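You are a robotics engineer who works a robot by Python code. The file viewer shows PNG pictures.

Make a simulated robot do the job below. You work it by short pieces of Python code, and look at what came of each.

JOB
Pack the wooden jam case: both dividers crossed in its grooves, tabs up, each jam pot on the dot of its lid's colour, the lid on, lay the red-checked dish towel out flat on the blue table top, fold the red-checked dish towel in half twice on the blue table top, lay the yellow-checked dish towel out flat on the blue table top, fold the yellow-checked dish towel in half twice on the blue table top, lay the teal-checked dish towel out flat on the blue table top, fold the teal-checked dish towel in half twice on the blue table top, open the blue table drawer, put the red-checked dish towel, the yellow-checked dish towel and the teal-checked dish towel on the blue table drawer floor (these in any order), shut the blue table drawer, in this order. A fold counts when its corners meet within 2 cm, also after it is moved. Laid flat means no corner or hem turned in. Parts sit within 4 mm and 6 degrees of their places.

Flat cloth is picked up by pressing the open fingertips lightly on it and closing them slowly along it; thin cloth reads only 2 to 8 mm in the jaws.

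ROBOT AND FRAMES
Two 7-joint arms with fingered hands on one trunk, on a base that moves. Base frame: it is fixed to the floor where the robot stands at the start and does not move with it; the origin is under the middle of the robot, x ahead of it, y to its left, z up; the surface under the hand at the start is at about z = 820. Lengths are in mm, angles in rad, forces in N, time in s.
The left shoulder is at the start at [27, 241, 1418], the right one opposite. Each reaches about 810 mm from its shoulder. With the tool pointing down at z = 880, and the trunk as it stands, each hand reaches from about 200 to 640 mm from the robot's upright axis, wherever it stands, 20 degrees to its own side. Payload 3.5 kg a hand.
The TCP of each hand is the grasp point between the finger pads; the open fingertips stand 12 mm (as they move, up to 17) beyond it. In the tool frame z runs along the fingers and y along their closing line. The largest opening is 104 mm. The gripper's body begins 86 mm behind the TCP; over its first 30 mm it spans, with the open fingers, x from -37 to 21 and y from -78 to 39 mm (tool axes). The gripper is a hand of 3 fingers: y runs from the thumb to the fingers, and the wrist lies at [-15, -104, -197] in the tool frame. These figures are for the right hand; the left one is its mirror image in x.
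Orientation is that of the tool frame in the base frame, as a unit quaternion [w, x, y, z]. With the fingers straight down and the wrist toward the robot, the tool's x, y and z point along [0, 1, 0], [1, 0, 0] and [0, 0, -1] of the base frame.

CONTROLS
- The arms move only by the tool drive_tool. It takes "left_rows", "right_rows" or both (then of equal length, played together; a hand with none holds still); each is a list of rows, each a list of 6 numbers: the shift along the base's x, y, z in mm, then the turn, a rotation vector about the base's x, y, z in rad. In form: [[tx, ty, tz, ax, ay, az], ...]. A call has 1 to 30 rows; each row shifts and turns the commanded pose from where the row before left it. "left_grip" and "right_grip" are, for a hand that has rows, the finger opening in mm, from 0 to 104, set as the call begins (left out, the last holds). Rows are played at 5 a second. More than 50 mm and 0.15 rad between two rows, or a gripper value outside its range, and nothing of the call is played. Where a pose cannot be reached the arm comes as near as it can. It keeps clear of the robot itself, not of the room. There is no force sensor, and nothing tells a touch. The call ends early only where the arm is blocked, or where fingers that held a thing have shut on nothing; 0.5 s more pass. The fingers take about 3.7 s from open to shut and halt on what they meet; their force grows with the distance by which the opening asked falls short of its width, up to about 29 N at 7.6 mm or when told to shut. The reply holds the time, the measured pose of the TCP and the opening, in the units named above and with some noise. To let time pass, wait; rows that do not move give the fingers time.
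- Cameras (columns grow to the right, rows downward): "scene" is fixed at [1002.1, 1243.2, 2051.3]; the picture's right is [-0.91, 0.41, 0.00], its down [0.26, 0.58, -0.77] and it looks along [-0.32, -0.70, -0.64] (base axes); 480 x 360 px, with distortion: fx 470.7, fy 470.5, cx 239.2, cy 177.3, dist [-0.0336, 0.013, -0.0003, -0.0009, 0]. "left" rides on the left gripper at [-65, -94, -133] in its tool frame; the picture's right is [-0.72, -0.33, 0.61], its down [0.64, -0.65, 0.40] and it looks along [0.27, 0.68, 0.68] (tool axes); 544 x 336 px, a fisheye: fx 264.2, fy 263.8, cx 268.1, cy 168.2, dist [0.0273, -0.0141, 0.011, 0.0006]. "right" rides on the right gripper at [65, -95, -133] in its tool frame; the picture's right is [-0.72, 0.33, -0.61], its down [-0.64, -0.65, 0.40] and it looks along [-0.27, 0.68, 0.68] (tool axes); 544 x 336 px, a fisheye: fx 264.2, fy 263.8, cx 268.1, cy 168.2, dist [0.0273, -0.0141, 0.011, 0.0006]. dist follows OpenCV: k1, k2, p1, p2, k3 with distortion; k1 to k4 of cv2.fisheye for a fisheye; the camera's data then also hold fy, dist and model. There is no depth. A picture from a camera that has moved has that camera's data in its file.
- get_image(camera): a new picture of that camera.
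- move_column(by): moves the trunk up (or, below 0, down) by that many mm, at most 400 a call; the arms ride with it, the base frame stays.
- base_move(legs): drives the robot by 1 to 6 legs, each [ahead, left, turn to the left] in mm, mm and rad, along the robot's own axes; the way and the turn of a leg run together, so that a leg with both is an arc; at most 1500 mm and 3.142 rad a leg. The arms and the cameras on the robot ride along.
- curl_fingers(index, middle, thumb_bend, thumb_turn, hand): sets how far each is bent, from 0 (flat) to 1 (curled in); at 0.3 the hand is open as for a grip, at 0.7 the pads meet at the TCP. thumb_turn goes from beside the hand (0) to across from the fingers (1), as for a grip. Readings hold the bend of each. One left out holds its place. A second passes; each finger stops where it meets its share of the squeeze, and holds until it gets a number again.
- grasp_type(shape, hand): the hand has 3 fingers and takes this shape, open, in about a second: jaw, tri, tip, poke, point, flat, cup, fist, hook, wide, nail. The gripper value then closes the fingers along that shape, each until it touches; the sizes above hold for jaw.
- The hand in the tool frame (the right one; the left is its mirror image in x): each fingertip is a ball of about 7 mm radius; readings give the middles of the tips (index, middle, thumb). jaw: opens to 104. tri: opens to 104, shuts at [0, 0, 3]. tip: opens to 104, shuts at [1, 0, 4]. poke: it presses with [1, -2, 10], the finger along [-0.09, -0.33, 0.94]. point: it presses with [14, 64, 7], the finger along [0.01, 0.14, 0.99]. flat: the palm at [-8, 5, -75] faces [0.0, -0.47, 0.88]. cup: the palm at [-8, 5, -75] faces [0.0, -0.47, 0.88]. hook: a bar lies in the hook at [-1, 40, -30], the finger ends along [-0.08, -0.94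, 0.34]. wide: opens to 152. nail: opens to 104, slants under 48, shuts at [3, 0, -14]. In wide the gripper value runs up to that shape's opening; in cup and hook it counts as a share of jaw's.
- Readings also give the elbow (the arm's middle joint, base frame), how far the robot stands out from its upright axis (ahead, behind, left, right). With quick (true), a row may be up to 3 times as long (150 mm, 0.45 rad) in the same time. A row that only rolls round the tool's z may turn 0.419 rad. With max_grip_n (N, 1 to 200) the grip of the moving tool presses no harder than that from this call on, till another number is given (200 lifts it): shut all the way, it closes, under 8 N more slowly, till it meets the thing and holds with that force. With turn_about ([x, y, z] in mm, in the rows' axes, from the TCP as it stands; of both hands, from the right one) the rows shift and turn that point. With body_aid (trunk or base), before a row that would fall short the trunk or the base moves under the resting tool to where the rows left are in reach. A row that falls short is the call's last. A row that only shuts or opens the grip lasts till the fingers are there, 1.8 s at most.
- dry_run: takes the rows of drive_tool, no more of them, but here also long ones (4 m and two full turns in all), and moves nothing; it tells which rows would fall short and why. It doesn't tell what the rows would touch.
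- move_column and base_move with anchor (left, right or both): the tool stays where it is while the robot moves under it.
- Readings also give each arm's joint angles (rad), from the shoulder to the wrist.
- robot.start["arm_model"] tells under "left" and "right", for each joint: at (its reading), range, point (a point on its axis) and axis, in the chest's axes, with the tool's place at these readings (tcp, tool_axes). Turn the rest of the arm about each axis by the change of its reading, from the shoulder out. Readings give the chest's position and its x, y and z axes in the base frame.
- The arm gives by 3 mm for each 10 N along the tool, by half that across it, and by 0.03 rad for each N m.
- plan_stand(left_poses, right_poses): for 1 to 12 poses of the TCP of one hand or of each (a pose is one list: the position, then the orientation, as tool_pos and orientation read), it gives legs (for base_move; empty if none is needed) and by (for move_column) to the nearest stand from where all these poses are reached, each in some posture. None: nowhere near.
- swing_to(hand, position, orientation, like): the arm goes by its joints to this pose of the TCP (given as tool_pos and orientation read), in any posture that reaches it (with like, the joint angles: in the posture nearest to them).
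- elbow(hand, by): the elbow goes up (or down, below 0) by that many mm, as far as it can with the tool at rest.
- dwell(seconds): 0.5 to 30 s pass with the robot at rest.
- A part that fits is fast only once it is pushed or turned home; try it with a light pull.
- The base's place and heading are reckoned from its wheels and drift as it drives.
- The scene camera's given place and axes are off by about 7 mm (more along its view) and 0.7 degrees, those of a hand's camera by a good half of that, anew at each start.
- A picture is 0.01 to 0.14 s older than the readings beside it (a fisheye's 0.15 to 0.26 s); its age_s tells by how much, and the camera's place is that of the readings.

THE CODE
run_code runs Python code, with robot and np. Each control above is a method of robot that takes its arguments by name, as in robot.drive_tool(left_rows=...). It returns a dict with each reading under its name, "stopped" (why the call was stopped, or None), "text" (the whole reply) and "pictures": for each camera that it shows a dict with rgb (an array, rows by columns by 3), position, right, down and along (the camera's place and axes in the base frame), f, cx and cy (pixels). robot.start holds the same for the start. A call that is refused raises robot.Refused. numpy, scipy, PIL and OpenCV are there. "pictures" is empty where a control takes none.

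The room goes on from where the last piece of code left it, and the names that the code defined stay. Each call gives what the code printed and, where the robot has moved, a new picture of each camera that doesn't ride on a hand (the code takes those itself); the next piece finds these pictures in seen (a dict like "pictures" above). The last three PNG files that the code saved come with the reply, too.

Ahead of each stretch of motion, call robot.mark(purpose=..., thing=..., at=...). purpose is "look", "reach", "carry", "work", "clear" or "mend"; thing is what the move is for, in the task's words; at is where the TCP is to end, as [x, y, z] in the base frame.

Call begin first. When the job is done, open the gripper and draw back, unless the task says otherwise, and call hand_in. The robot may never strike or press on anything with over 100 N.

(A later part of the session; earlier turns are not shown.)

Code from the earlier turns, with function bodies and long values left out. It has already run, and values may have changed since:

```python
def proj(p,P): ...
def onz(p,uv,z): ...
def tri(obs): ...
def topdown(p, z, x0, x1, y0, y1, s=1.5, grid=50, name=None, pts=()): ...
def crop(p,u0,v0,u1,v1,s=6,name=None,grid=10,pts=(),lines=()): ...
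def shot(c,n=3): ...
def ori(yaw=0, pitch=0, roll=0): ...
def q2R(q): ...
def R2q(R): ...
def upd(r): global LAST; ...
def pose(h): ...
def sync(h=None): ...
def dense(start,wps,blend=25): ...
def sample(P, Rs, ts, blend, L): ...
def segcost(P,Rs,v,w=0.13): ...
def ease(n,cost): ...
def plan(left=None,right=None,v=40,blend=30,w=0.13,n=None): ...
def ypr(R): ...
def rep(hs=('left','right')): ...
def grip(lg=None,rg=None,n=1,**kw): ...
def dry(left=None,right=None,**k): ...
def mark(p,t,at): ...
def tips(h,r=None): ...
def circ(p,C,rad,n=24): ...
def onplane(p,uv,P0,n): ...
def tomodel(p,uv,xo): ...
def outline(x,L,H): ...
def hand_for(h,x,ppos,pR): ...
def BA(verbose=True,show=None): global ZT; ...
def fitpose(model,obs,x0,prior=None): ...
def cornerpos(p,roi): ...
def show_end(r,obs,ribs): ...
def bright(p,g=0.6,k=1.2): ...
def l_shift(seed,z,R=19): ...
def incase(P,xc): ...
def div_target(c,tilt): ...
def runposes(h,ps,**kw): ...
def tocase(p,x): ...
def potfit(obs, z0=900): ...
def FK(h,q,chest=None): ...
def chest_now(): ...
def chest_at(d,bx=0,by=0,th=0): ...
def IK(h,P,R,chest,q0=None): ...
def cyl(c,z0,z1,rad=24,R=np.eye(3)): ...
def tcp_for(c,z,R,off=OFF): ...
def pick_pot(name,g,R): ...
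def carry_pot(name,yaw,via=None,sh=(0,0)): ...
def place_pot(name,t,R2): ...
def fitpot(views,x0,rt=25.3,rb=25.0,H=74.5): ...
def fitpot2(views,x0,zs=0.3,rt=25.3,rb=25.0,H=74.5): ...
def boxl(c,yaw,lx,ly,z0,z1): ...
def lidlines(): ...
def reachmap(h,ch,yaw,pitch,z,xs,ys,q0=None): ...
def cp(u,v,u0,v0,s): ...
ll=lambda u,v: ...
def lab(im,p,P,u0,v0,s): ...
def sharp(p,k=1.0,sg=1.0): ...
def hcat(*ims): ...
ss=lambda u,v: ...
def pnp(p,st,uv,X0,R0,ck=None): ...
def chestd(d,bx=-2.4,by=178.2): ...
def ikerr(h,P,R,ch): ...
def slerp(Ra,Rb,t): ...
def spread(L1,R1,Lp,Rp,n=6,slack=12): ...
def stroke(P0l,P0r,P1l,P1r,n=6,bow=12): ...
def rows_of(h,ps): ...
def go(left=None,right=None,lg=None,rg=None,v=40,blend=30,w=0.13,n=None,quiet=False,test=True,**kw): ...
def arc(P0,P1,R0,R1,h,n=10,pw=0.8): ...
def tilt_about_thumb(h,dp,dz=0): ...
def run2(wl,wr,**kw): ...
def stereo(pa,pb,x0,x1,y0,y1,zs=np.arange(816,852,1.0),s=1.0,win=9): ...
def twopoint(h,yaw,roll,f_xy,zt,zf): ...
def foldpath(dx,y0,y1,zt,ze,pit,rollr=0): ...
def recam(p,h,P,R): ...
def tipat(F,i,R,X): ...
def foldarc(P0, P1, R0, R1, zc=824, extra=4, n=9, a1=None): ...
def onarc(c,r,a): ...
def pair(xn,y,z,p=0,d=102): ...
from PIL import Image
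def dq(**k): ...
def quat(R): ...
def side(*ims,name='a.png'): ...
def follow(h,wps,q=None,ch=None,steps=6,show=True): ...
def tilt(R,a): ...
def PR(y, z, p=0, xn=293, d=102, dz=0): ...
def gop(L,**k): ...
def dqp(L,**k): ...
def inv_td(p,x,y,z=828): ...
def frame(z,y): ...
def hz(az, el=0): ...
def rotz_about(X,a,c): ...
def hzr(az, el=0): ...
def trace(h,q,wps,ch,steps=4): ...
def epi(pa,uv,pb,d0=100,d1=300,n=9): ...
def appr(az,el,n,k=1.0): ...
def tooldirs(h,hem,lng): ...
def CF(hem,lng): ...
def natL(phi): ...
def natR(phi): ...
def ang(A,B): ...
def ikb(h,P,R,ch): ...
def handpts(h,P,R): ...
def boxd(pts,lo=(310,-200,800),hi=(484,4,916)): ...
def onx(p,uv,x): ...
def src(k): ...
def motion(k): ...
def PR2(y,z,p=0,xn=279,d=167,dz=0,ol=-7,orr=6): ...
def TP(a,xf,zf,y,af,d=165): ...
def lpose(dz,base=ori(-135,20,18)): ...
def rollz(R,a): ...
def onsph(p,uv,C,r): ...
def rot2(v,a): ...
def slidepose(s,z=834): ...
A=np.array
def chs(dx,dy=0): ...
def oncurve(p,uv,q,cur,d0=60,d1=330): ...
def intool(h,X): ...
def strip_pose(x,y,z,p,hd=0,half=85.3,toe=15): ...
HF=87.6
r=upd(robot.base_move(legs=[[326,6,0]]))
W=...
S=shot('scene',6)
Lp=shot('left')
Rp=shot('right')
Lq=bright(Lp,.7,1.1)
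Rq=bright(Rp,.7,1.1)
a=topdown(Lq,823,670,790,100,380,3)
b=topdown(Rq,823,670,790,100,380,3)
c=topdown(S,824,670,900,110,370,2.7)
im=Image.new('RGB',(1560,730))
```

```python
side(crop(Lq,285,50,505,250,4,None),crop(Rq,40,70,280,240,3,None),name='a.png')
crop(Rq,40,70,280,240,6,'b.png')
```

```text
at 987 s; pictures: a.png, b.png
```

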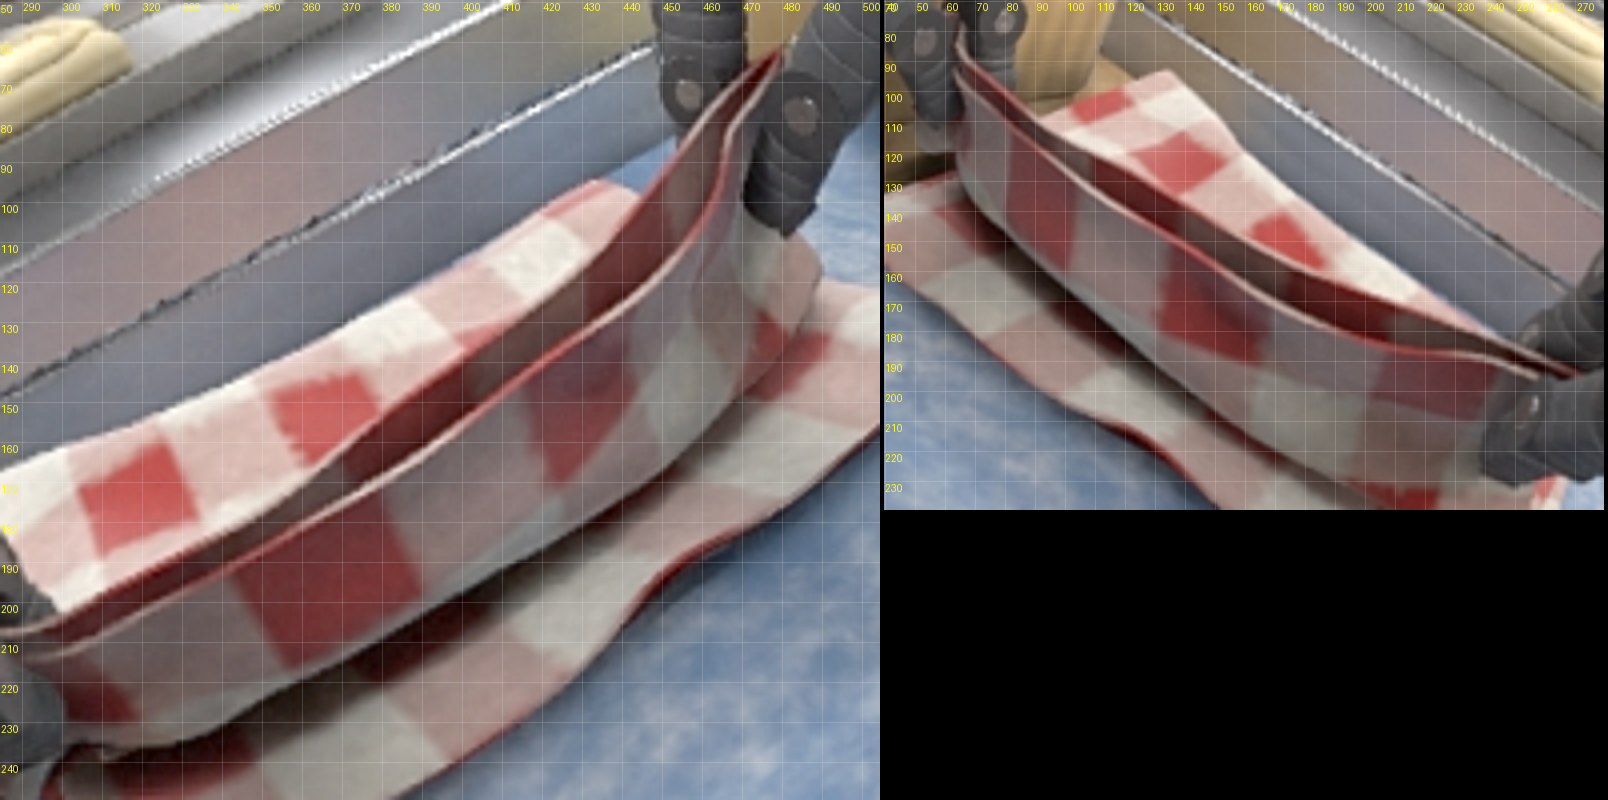

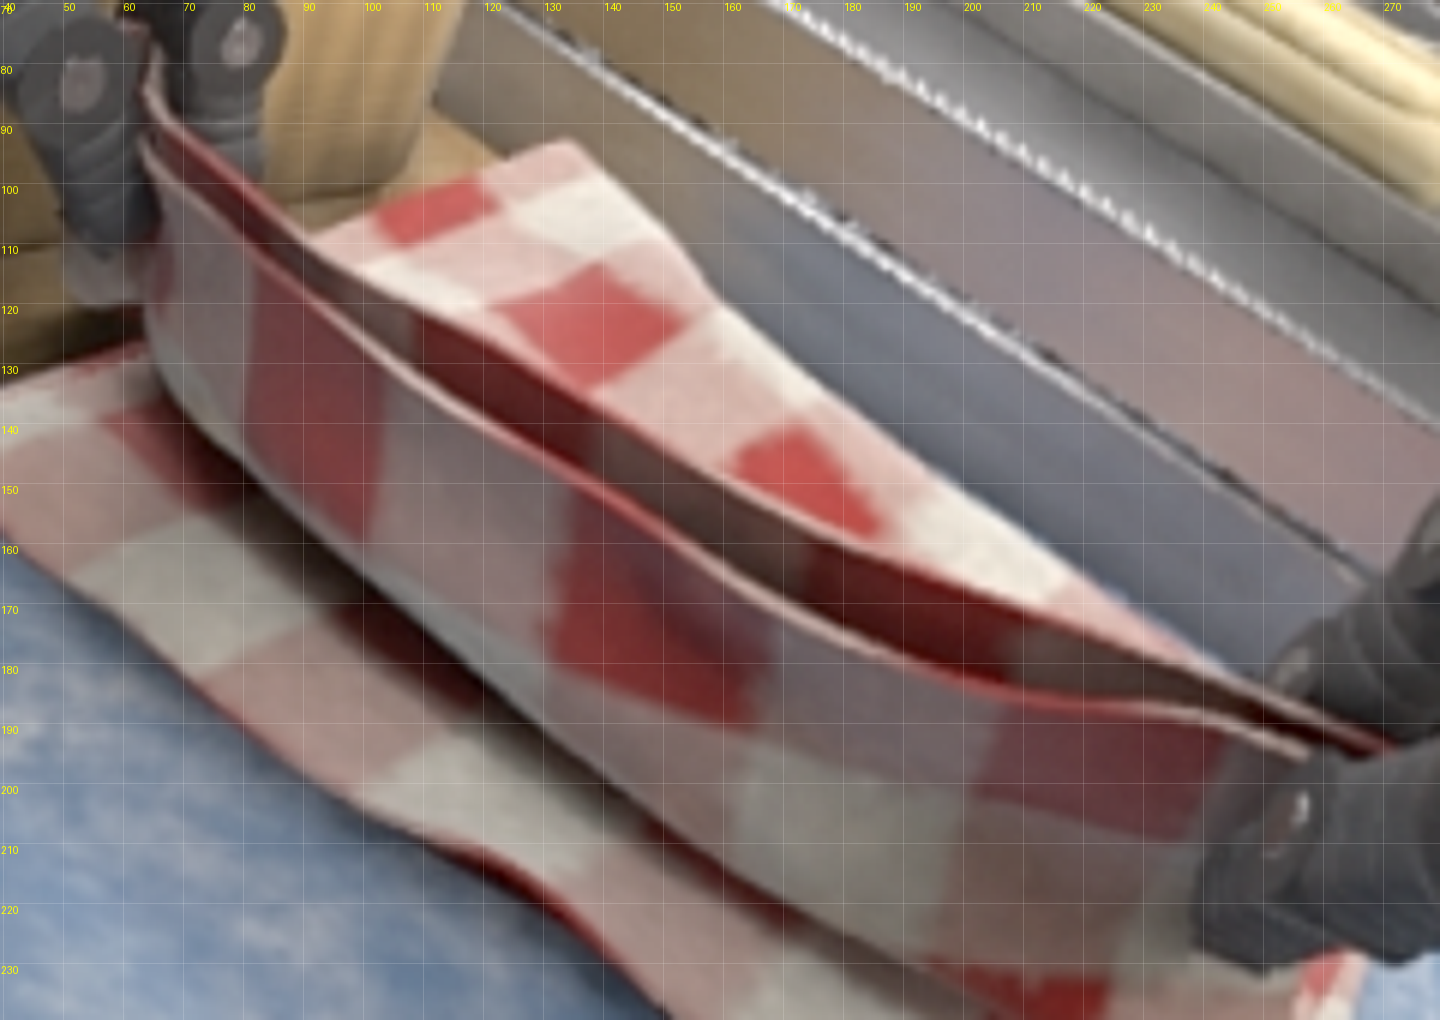

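```python
for nm,ul,ur in (('held A',(339.5,191),(82,111)),('held B',(377.5,169),(104,130)),('held C',(411,145),(134.5,148)),('held D',(438,125),(170,171.5)),
                 ('low A',(396,240.5),(51,166)),('low B',(430,216),(72.5,184)),('low C',(456,188),(98,201.5)),('tube tip',(480,63),(275,196))):
    X,e=tri([(Lp,ul),(Rp,ur)]); print(nm,X.round(1),np.round(e,1).ravel(),intool('left',X),intool('right',X))
for X in epi(Rp,(64,74),None,190,250,7): print(np.round(X,1),intool('left',X),proj(Lp,X).round())
for X in epi(Lp,(480,63),None,190,250,7): print(np.round(X,1),intool('right',X),proj(Rp,X).round())
```

```text
held A [718.  290.  868.1] [ 0.   0.1  0.  -0.1] [-40.8 -13.1  -0.5] [134.6 -13.9  24.3]
held B [716.  264.9 868.5] [ 0.4  0.7  0.4 -0.6] [-65.4 -15.7   4.4] [110.9 -16.4  16.2]
held C [717.1 239.7 869.9] [ 0.1  0.2  0.1 -0.2] [-90.1 -15.1   9.7] [ 86.8 -15.8   8.5]
held D [722.2 213.8 867.5] [ 0.4  0.7  0.4 -0.7] [-114.3  -12.6   20.2] [ 60.6 -13.1   5.5]
low A [685.7 277.4 843.5] [ 0.4  0.7  0.4 -0.5] [-49.4 -53.2  10.7] [121.6 -54.1  29.3]
low B [684.6 255.4 846.1] [ 0.6  1.   0.7 -0.9] [-71.4 -54.   13.2] [101.2 -54.7  20.5]
low C [685.5 234.6 849.5] [ 1.9  2.9  1.9 -2.7] [-92.4 -52.6  15.6] [ 81.9 -53.2  12.2]
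tube tip [734.5 151.3 884.2] [-0.7 -1.1 -0.8  1.3] [-178.     3.1   25.8] [  2.7   2.8 -21.3]
[707.3 305.7 889. ] [-31.2 -13.4 -27. ] [303. 186.]
[713.5 312.7 885.5] [-23.2  -9.  -23. ] [292. 192.]
[719.8 319.7 881.9] [-15.2  -4.5 -19. ] [282. 198.]
[726.  326.7 878.4] [ -7.2  -0.1 -15. ] [273. 203.]
[732.2 333.7 874.9] [  0.9   4.4 -11.1] [265. 207.]
[738.5 340.7 871.4] [ 8.9  8.9 -7.1] [258. 211.]
[744.7 347.6 867.9] [16.9 13.3 -3.1] [251. 215.]
[716.2 170.2 892.2] [ 25.4  -9.6 -30.4] [248. 183.]
[722.7 163.3 889. ] [ 17.1  -5.3 -26.9] [258. 189.]
[729.2 156.4 885.8] [  8.7  -1.1 -23.4] [267. 195.]
[735.7 149.5 882.6] [  0.4   3.2 -19.8] [275. 200.]
[742.2 142.7 879.3] [ -7.9   7.4 -16.3] [283. 204.]
[748.7 135.8 876.1] [-16.3  11.7 -12.8] [290. 209.]
[755.2 128.9 872.9] [-24.6  15.9  -9.2] [296. 212.]
at 987 s; pictures: none, as the robot has not moved
```

```python
mark('work','red-checked dish towel',[738,312,858])
W=[strip_pose(775,238,925,28,2,HF),strip_pose(838,227,965,31,1.5,HF),strip_pose(838,226,922,31,1.5,HF),strip_pose(775,225,888,27,2.5,HF),strip_pose(745,224.5,862,25,3.5,HF)]
print(dq(left=[a for a,b in W],right=[b for a,b in W],v=14))
gop(W,v=15,blend=10)
def look3(z=823,x0=670,x1=790,y0=100,y1=380,X=(670,900,110,370)):
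    global S,Lp,Rp,Lq,Rq
    S=shot('scene',6);Lp=shot('left');Rp=shot('right')
    Lq=bright(Lp,.7,1.1);Rq=bright(Rp,.7,1.1)
    a=topdown(Lq,z,x0,x1,y0,y1,3); b=topdown(Rq,z,x0,x1,y0,y1,3); c=topdown(S,z+7,*X,2.7)
    im=Image.new('RGB',(a.width+10+c.width,max(2*a.height+5,c.height))); im.paste(a,(0,0)); im.paste(b,(0,a.height+5)); im.paste(c,(a.width+10,0)); im.save('a.png')
    side(Image.fromarray(Lq['rgb']),Image.fromarray(Rq['rgb']),name='b.png')
look3()
```

```text
every row is in reach
t 991.7 rows 22 stopped None
left [738.1 312.6 863.4] [  3.3  25.  -15.1] w 0.0 err [-1.6  0.7  1.4] [-0.1 -0.  -0.3] q [1.05, 0.45, -0.88, 1.46, 0.22, -0.84, 1.01] elb [338.0, 533.0, 953.0]
right [749.5 136.9 862.9] [ 3.2 25.1 15.2] w 0.0 err [-0.8 -0.2  0.9] [ 0.2 -0.1 -0.2] q [1.64, 0.34, -1.84, 1.26, 0.3, -0.6, 1.77] elb [401.0, -133.0, 1080.0]
at 992 s; pictures: scene, a.png, b.png
```

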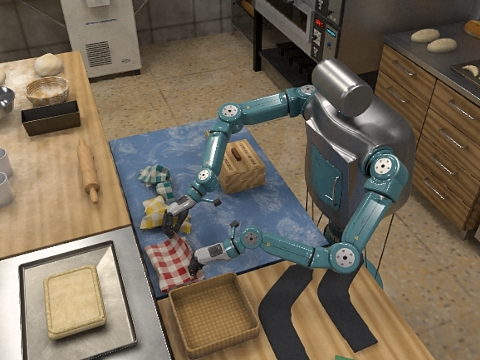

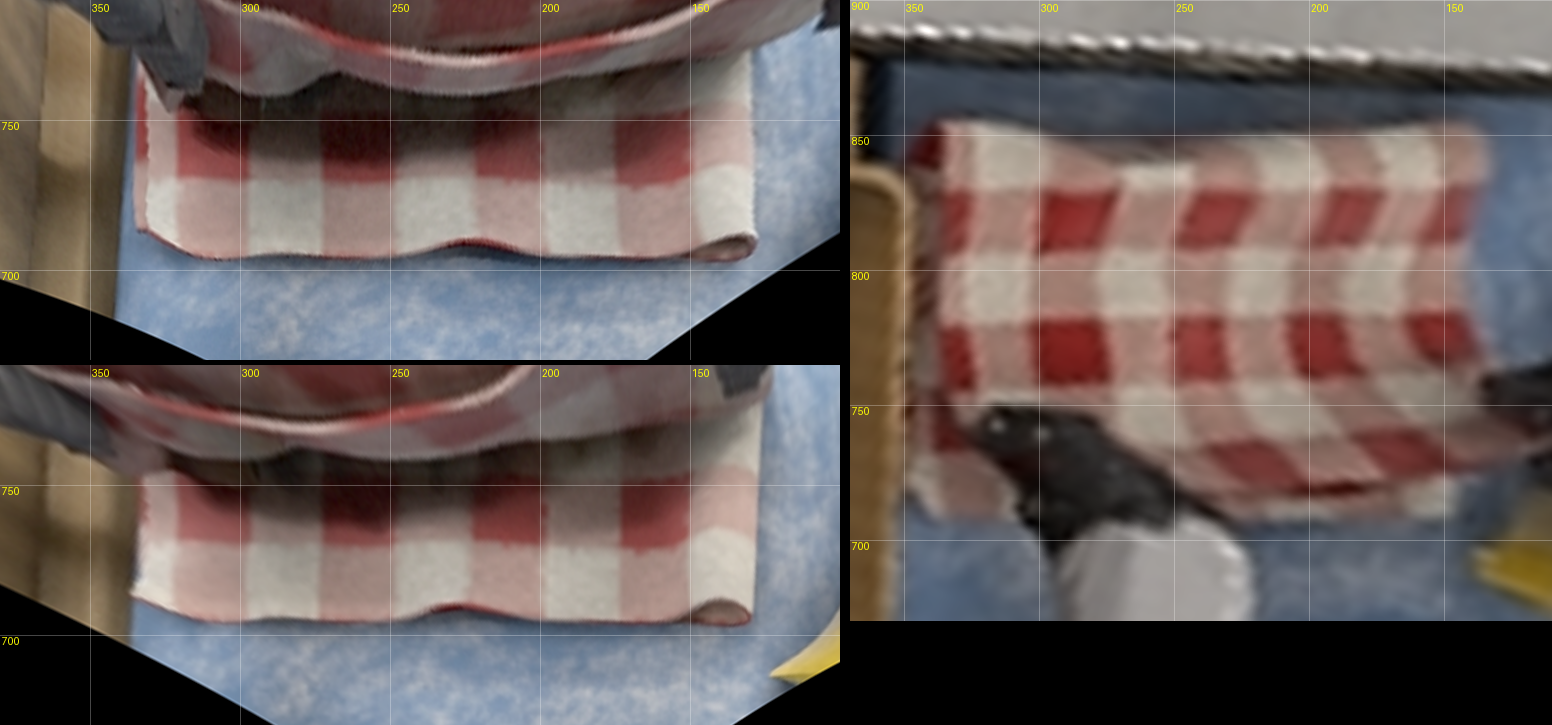

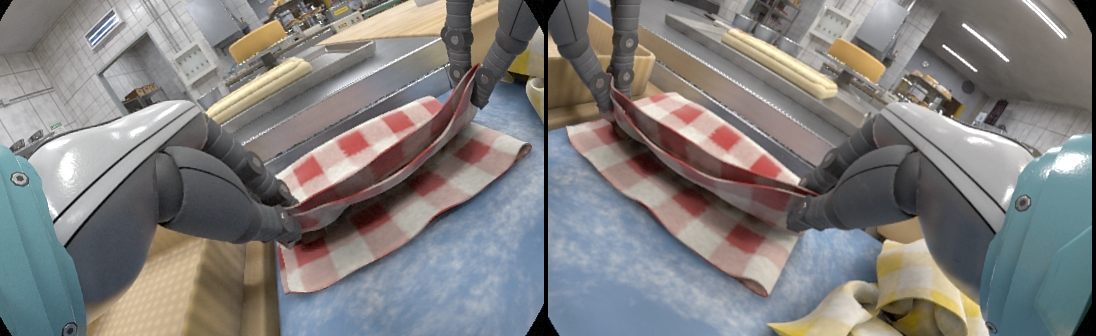

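```python
mark('work','red-checked dish towel',[724,312,839])
W=[((A([730,312,850.]),ori(2,27,-15)),(A([739,137,850.]),ori(2,27,15))),((A([724.5,312,839.]),ori(1,28,-15)),(A([732.5,137,840.]),ori(1,28,15)))]
gop(W,v=8,blend=4)
look3()
```

```text
t 993.6 rows 6 stopped None
left [722.5 312.7 841.3] [  1.1  27.8 -14.9] w 0.0 err [-2.   0.7  2.3] [0.1 0.2 0.1] q [0.97, 0.49, -0.89, 1.52, 0.13, -0.75, 1.06] elb [320.0, 545.0, 938.0]
right [731.5 136.9 840.3] [ 1.  27.9 14.9] w 0.0 err [-1.  -0.1  0.3] [-0.1  0.1 -0.1] q [1.54, 0.36, -1.79, 1.35, 0.1, -0.73, 1.87] elb [394.0, -141.0, 1052.0]
at 994 s; pictures: scene, a.png, b.png
```

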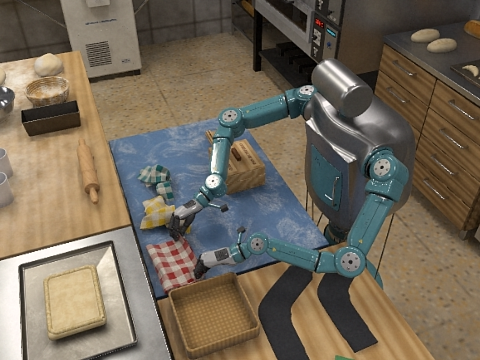

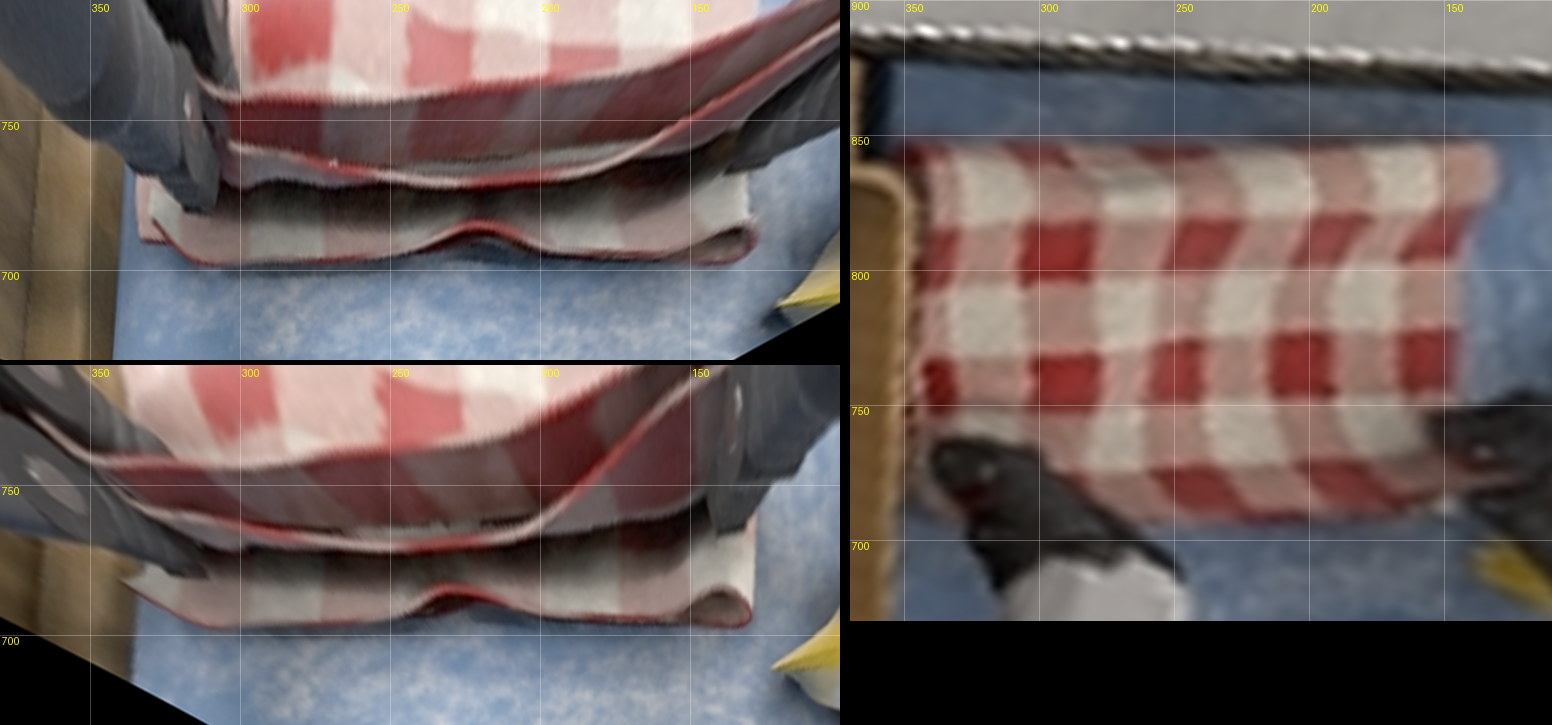

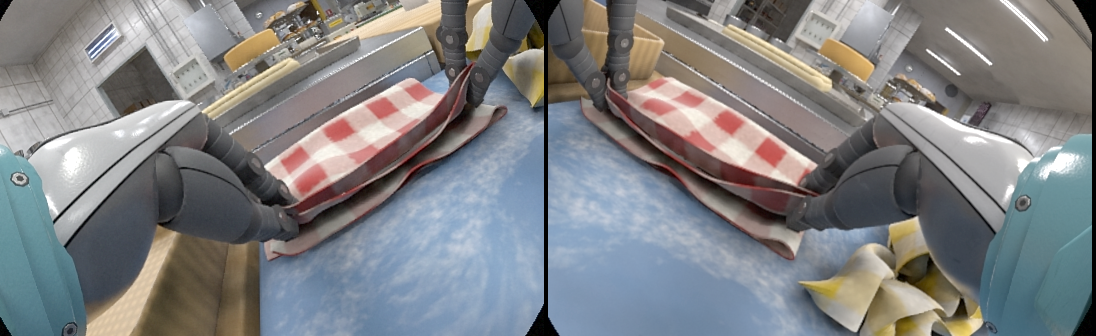

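```python
go(left=[(A([735,312.5,840.]),ori(-1,28,-15))],right=[(A([736,137,840.]),ori(-1,28,15))],v=5)
look3()
```

```text
t 995.6 rows 4 stopped None
left [733.3 313.1 841.1] [ -0.8  28.1 -15.1] w 0.0 err [-1.7  0.6  1.1] [-0.1 -0.1  0.1] q [1.0, 0.49, -0.91, 1.45, 0.19, -0.68, 1.02] elb [326.0, 544.0, 944.0]
right [734.3 137.1 841. ] [-1.  28.  14.9] w 0.0 err [-1.7  0.1  1. ] [-0.1 -0.  -0. ] q [1.54, 0.35, -1.78, 1.34, 0.1, -0.77, 1.88] elb [395.0, -136.0, 1051.0]
at 996 s; pictures: scene, a.png, b.png
```

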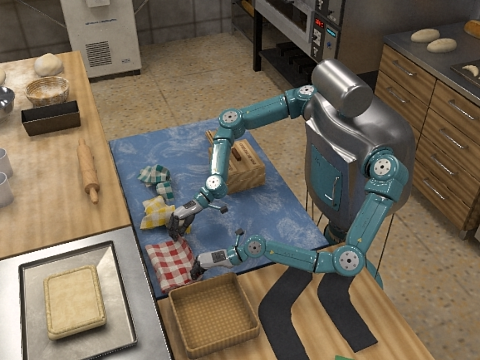

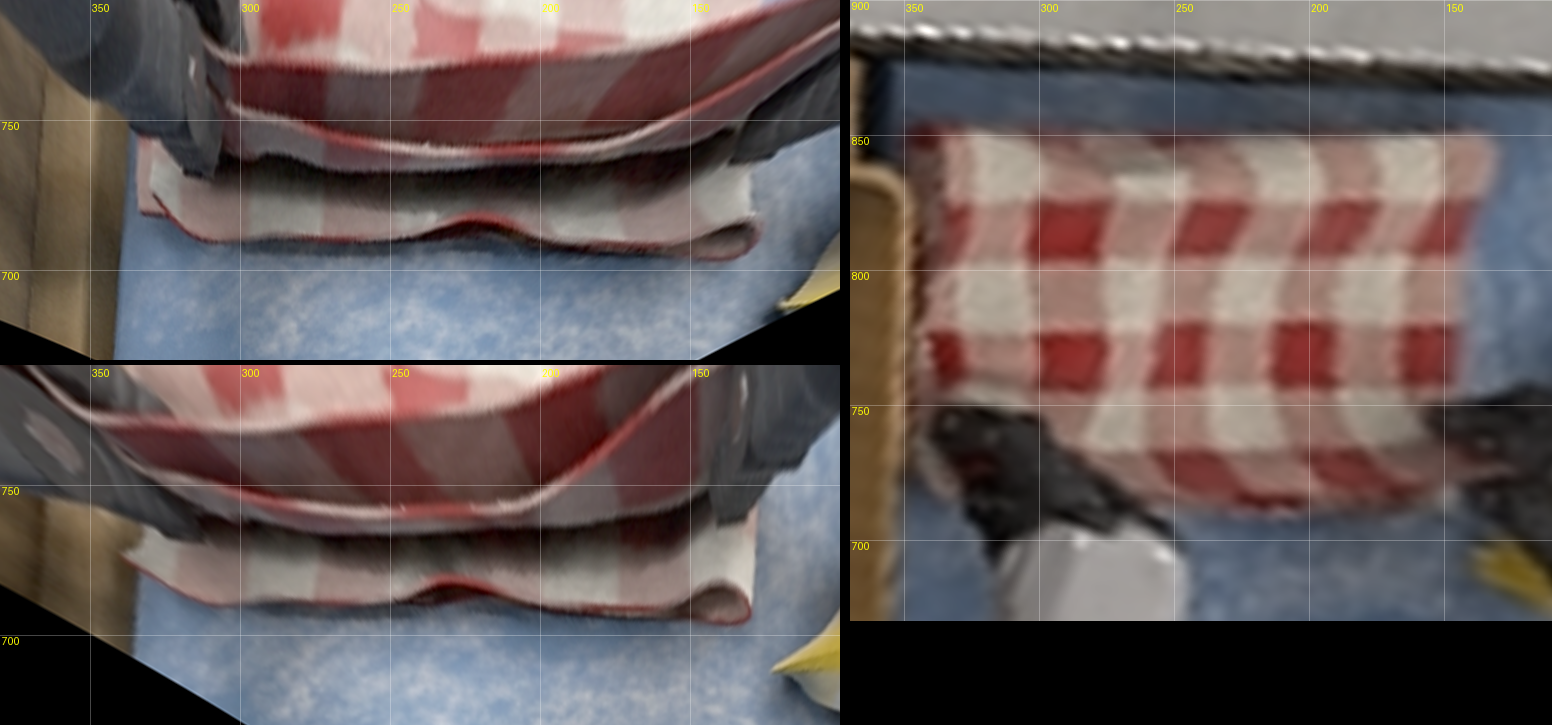

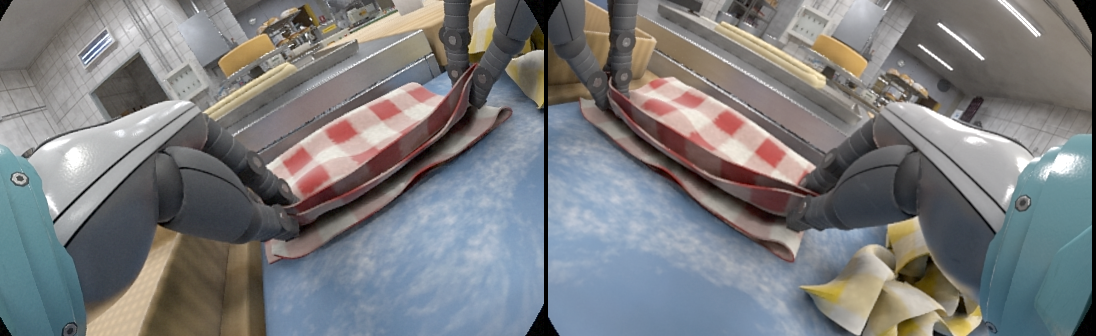

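```python
mark('mend','red-checked dish towel',[752,312,862])
W=[strip_pose(742,225,862,28,-1,HF),strip_pose(780,225,918,29,-1.5,HF),strip_pose(838,224,955,31,-2,HF),strip_pose(843,224,920,31,-2,HF),strip_pose(782,224.5,888,27,-1.5,HF),strip_pose(752,224.5,862,25,0,HF)]
print(dq(left=[a for a,b in W],right=[b for a,b in W],v=14))
gop(W,v=16,blend=10)
look3()
```

```text
every row is in reach
t 1000.5 rows 21 stopped None
left [750.5 312.9 863.4] [ -0.2  24.9 -14.9] w 0.0 err [-1.5  0.8  1.4] [ 0.1  0.1 -0.2] q [1.1, 0.46, -0.92, 1.38, 0.33, -0.74, 0.93] elb [346.0, 535.0, 964.0]
right [750.6 137.5 863.6] [-0.1 25.2 15.2] w 0.0 err [-1.4  0.6  1.6] [ 0.2 -0.2  0. ] q [1.62, 0.32, -1.8, 1.26, 0.3, -0.68, 1.77] elb [401.0, -129.0, 1074.0]
at 1000 s; pictures: scene, a.png, b.png
```

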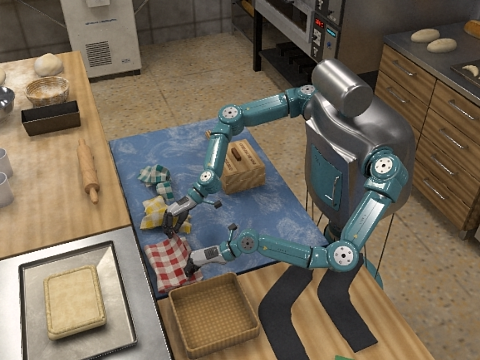

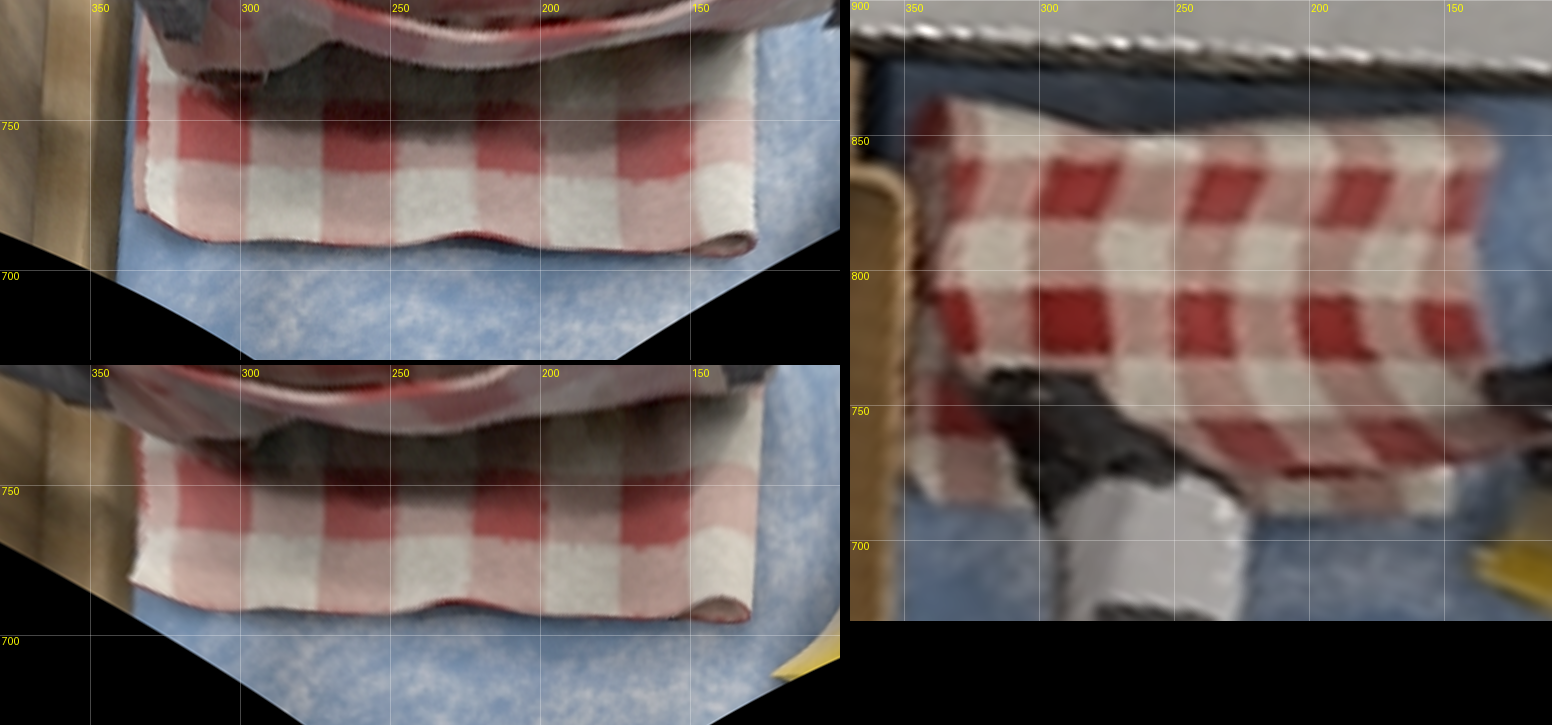

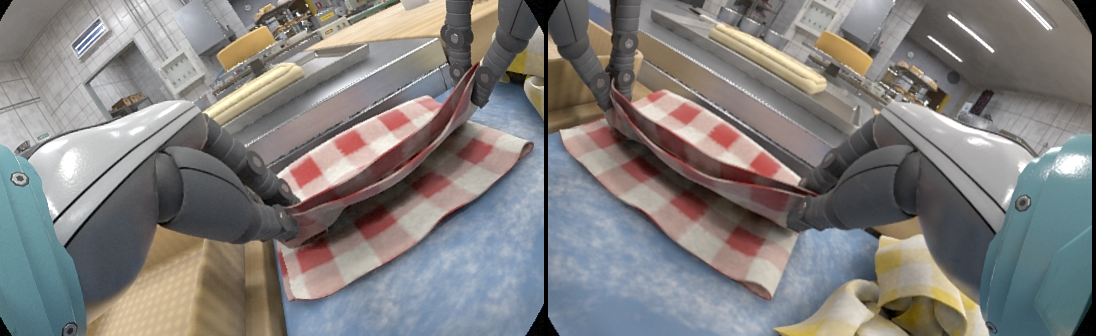

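```python
mark('work','red-checked dish towel',[748,313,843])
go(left=[(A([749.5,313,843.5]),ori(-2,27,-15))],right=[(A([741,137.5,843.]),ori(-2,27,15))],v=7)
look3()
```

```text
t 1001.8 rows 5 stopped None
left [748.2 313.8 844.6] [ -2.   27.  -15.2] w 0.0 err [-1.3  0.8  1.1] [-0.2  0.  -0.1] q [1.05, 0.47, -0.92, 1.36, 0.3, -0.64, 0.93] elb [337.0, 537.0, 954.0]
right [739.8 137.9 844.1] [-1.8 27.  15. ] w 0.0 err [-1.2  0.4  1.1] [-0.   0.   0.2] q [1.55, 0.33, -1.78, 1.31, 0.15, -0.76, 1.85] elb [397.0, -130.0, 1054.0]
at 1002 s; pictures: scene, a.png, b.png
```

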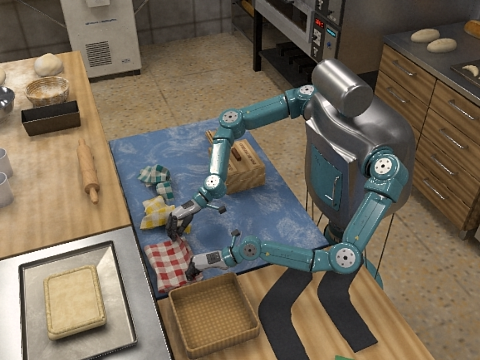

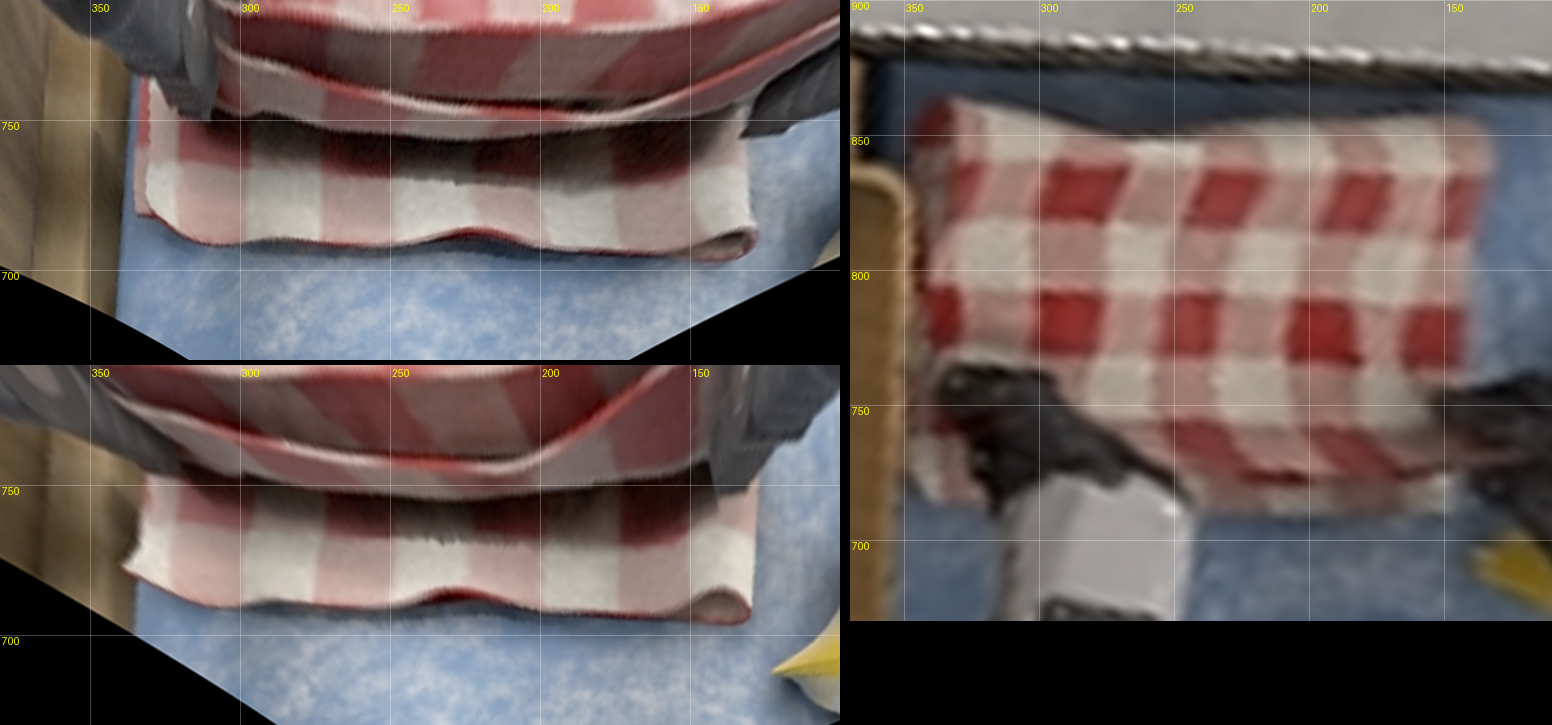

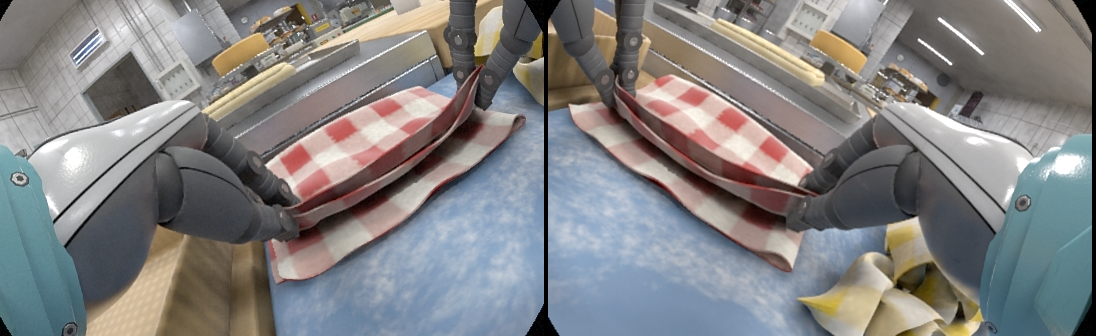

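```python
mark('clear','red-checked dish towel',[715,315,885])
go(left=[(A([748,313,847.5]),ori(-2,27,-15))],right=[(A([739.5,137.5,847.]),ori(-2,27,15))],lg=22,rg=22,n=4,quiet=True)
go(left=[(A([735,316,866.]),ori(-2,27,-15)),(A([715,316,885.]),ori(-2,27,-15))],right=[(A([727,134,866.]),ori(-2,27,15)),(A([707,134,885.]),ori(-2,27,15))],v=10,blend=5)
look3()
side(crop(Lq,265,240,345,336,8,None),crop(Rq,0,120,90,216,8,None),name='c.png')
```

```text
t 1005.7 rows 7 stopped None
left [713.3 316.9 886.7] [ -2.   27.  -15.2] w 23.3 err [-1.7  0.9  1.7] [-0.2  0.  -0.1] q [1.04, 0.57, -0.9, 1.62, 0.31, -0.81, 0.98] elb [326.0, 566.0, 962.0]
right [705.7 134.8 886.5] [-1.7 27.  14.8] w 23.7 err [-1.3  0.8  1.5] [-0.2  0.   0.2] q [1.63, 0.43, -1.77, 1.57, 0.22, -0.92, 1.83] elb [393.0, -160.0, 1080.0]
at 1006 s; pictures: scene, a.png, b.png, c.png
```

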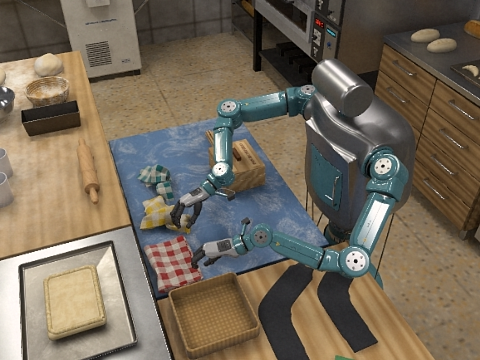

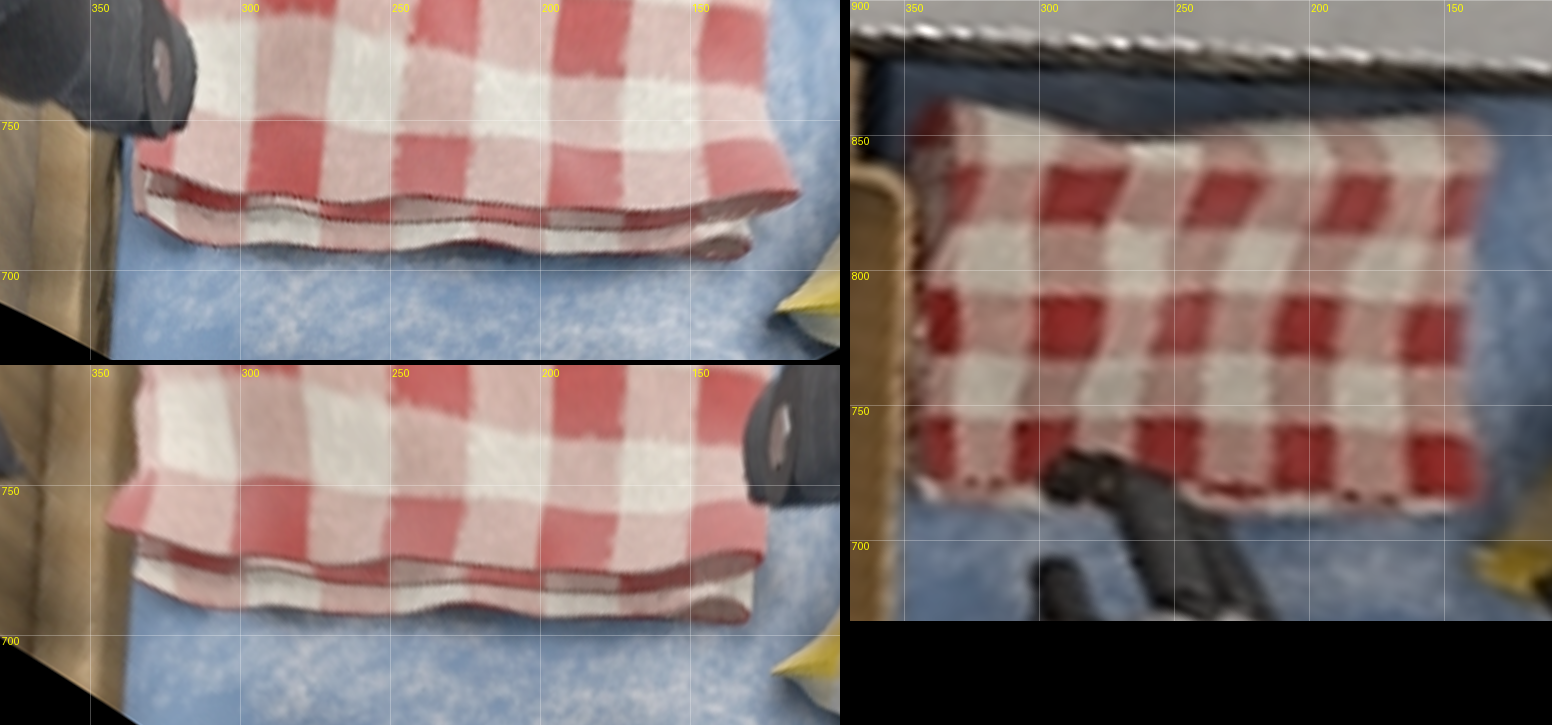

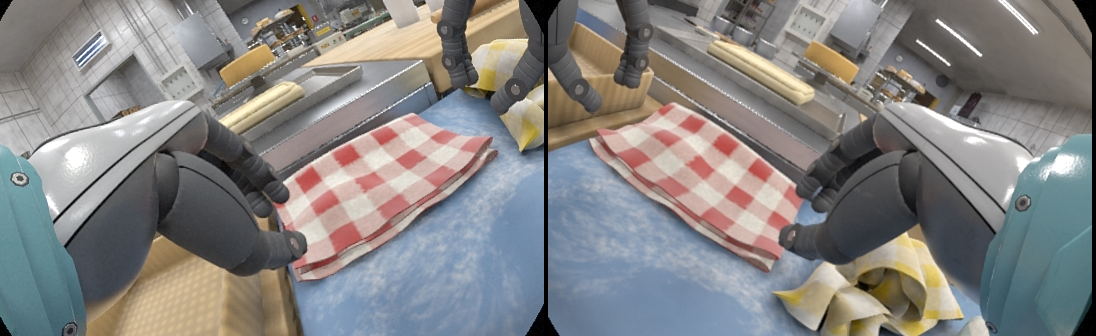

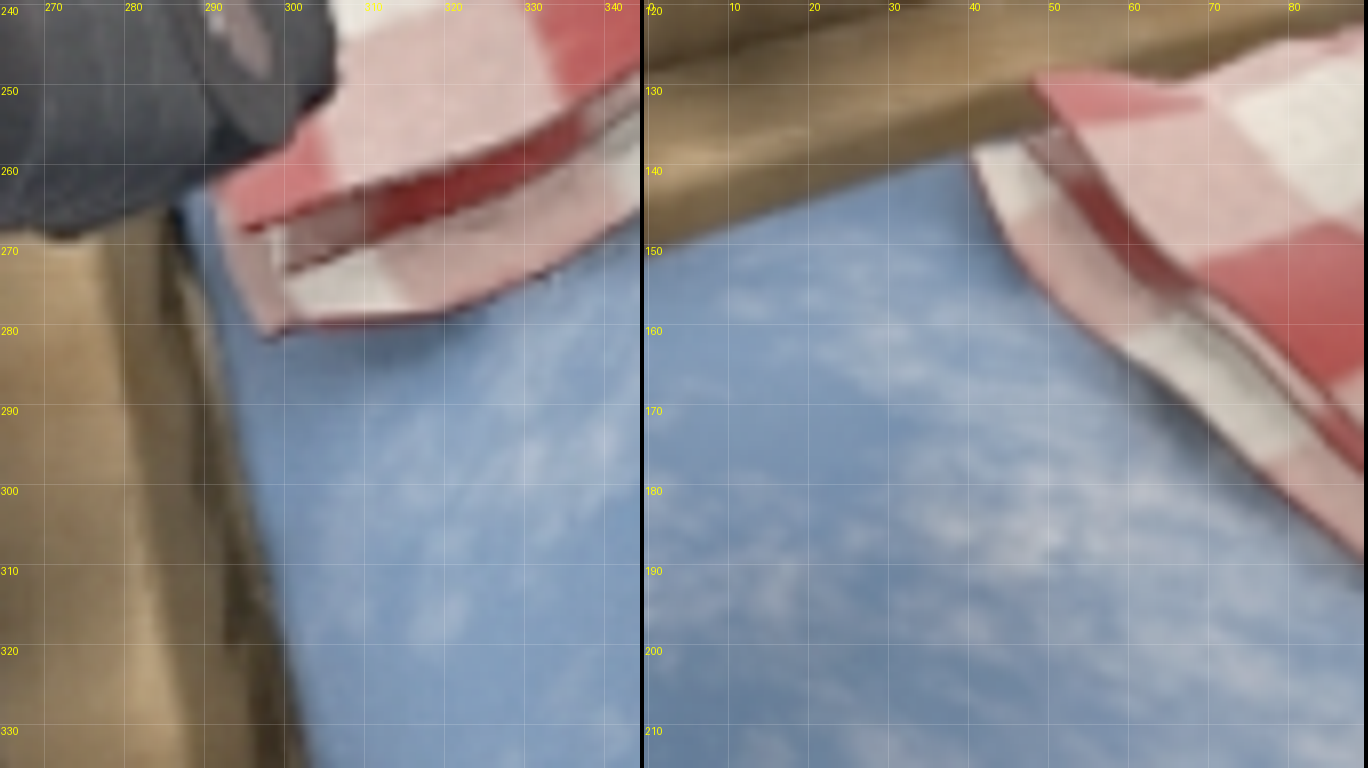

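```python
C=[]
for nm,ul,ur in (('top',(294.5,268.7),(48,129)),('3rd',(300,273.7),(47,137)),('2nd',(301.5,279.3),(40.3,138))):
    X,e=tri([(Lp,ul),(Rp,ur)]); C.append(X); print(nm,X.round(1),np.round(e,1).ravel())
X=onz(Lp,(297.5,282.3),819.5);C.append(X);print('bottom',X.round(1))
print(np.round([[np.linalg.norm(a-b) for a in C] for b in C],1))
S0=robot.start['pictures']['scene'] if 'pictures' in robot.start else None
im0=Image.fromarray(S0['rgb']).crop((160,262,270,360)).resize((770,686),Image.BICUBIC); im1=Image.fromarray(S['rgb']).crop((160,262,270,360)).resize((770,686),Image.BICUBIC)
side(im0,im1,name='a.png')
side(crop(Lq,465,120,515,170,12,None),crop(Rq,200,230,250,280,12,None),name='b.png')
```

```text
top [723.4 331.4 833.8] [-0.3 -0.7 -0.4  0.5]
3rd [723.2 330.4 826. ] [-0.1 -0.3 -0.2  0.2]
2nd [714.3 330.4 827.9] [ 0.  0.  0. -0.]
bottom [722.2 336.2 819.5]
[[ 0.   7.9 10.9 15.1]
 [ 7.9  0.   9.1  8.8]
 [10.9  9.1  0.  12.9]
 [15.1  8.8 12.9  0. ]]
at 1006 s; pictures: a.png, b.png
```

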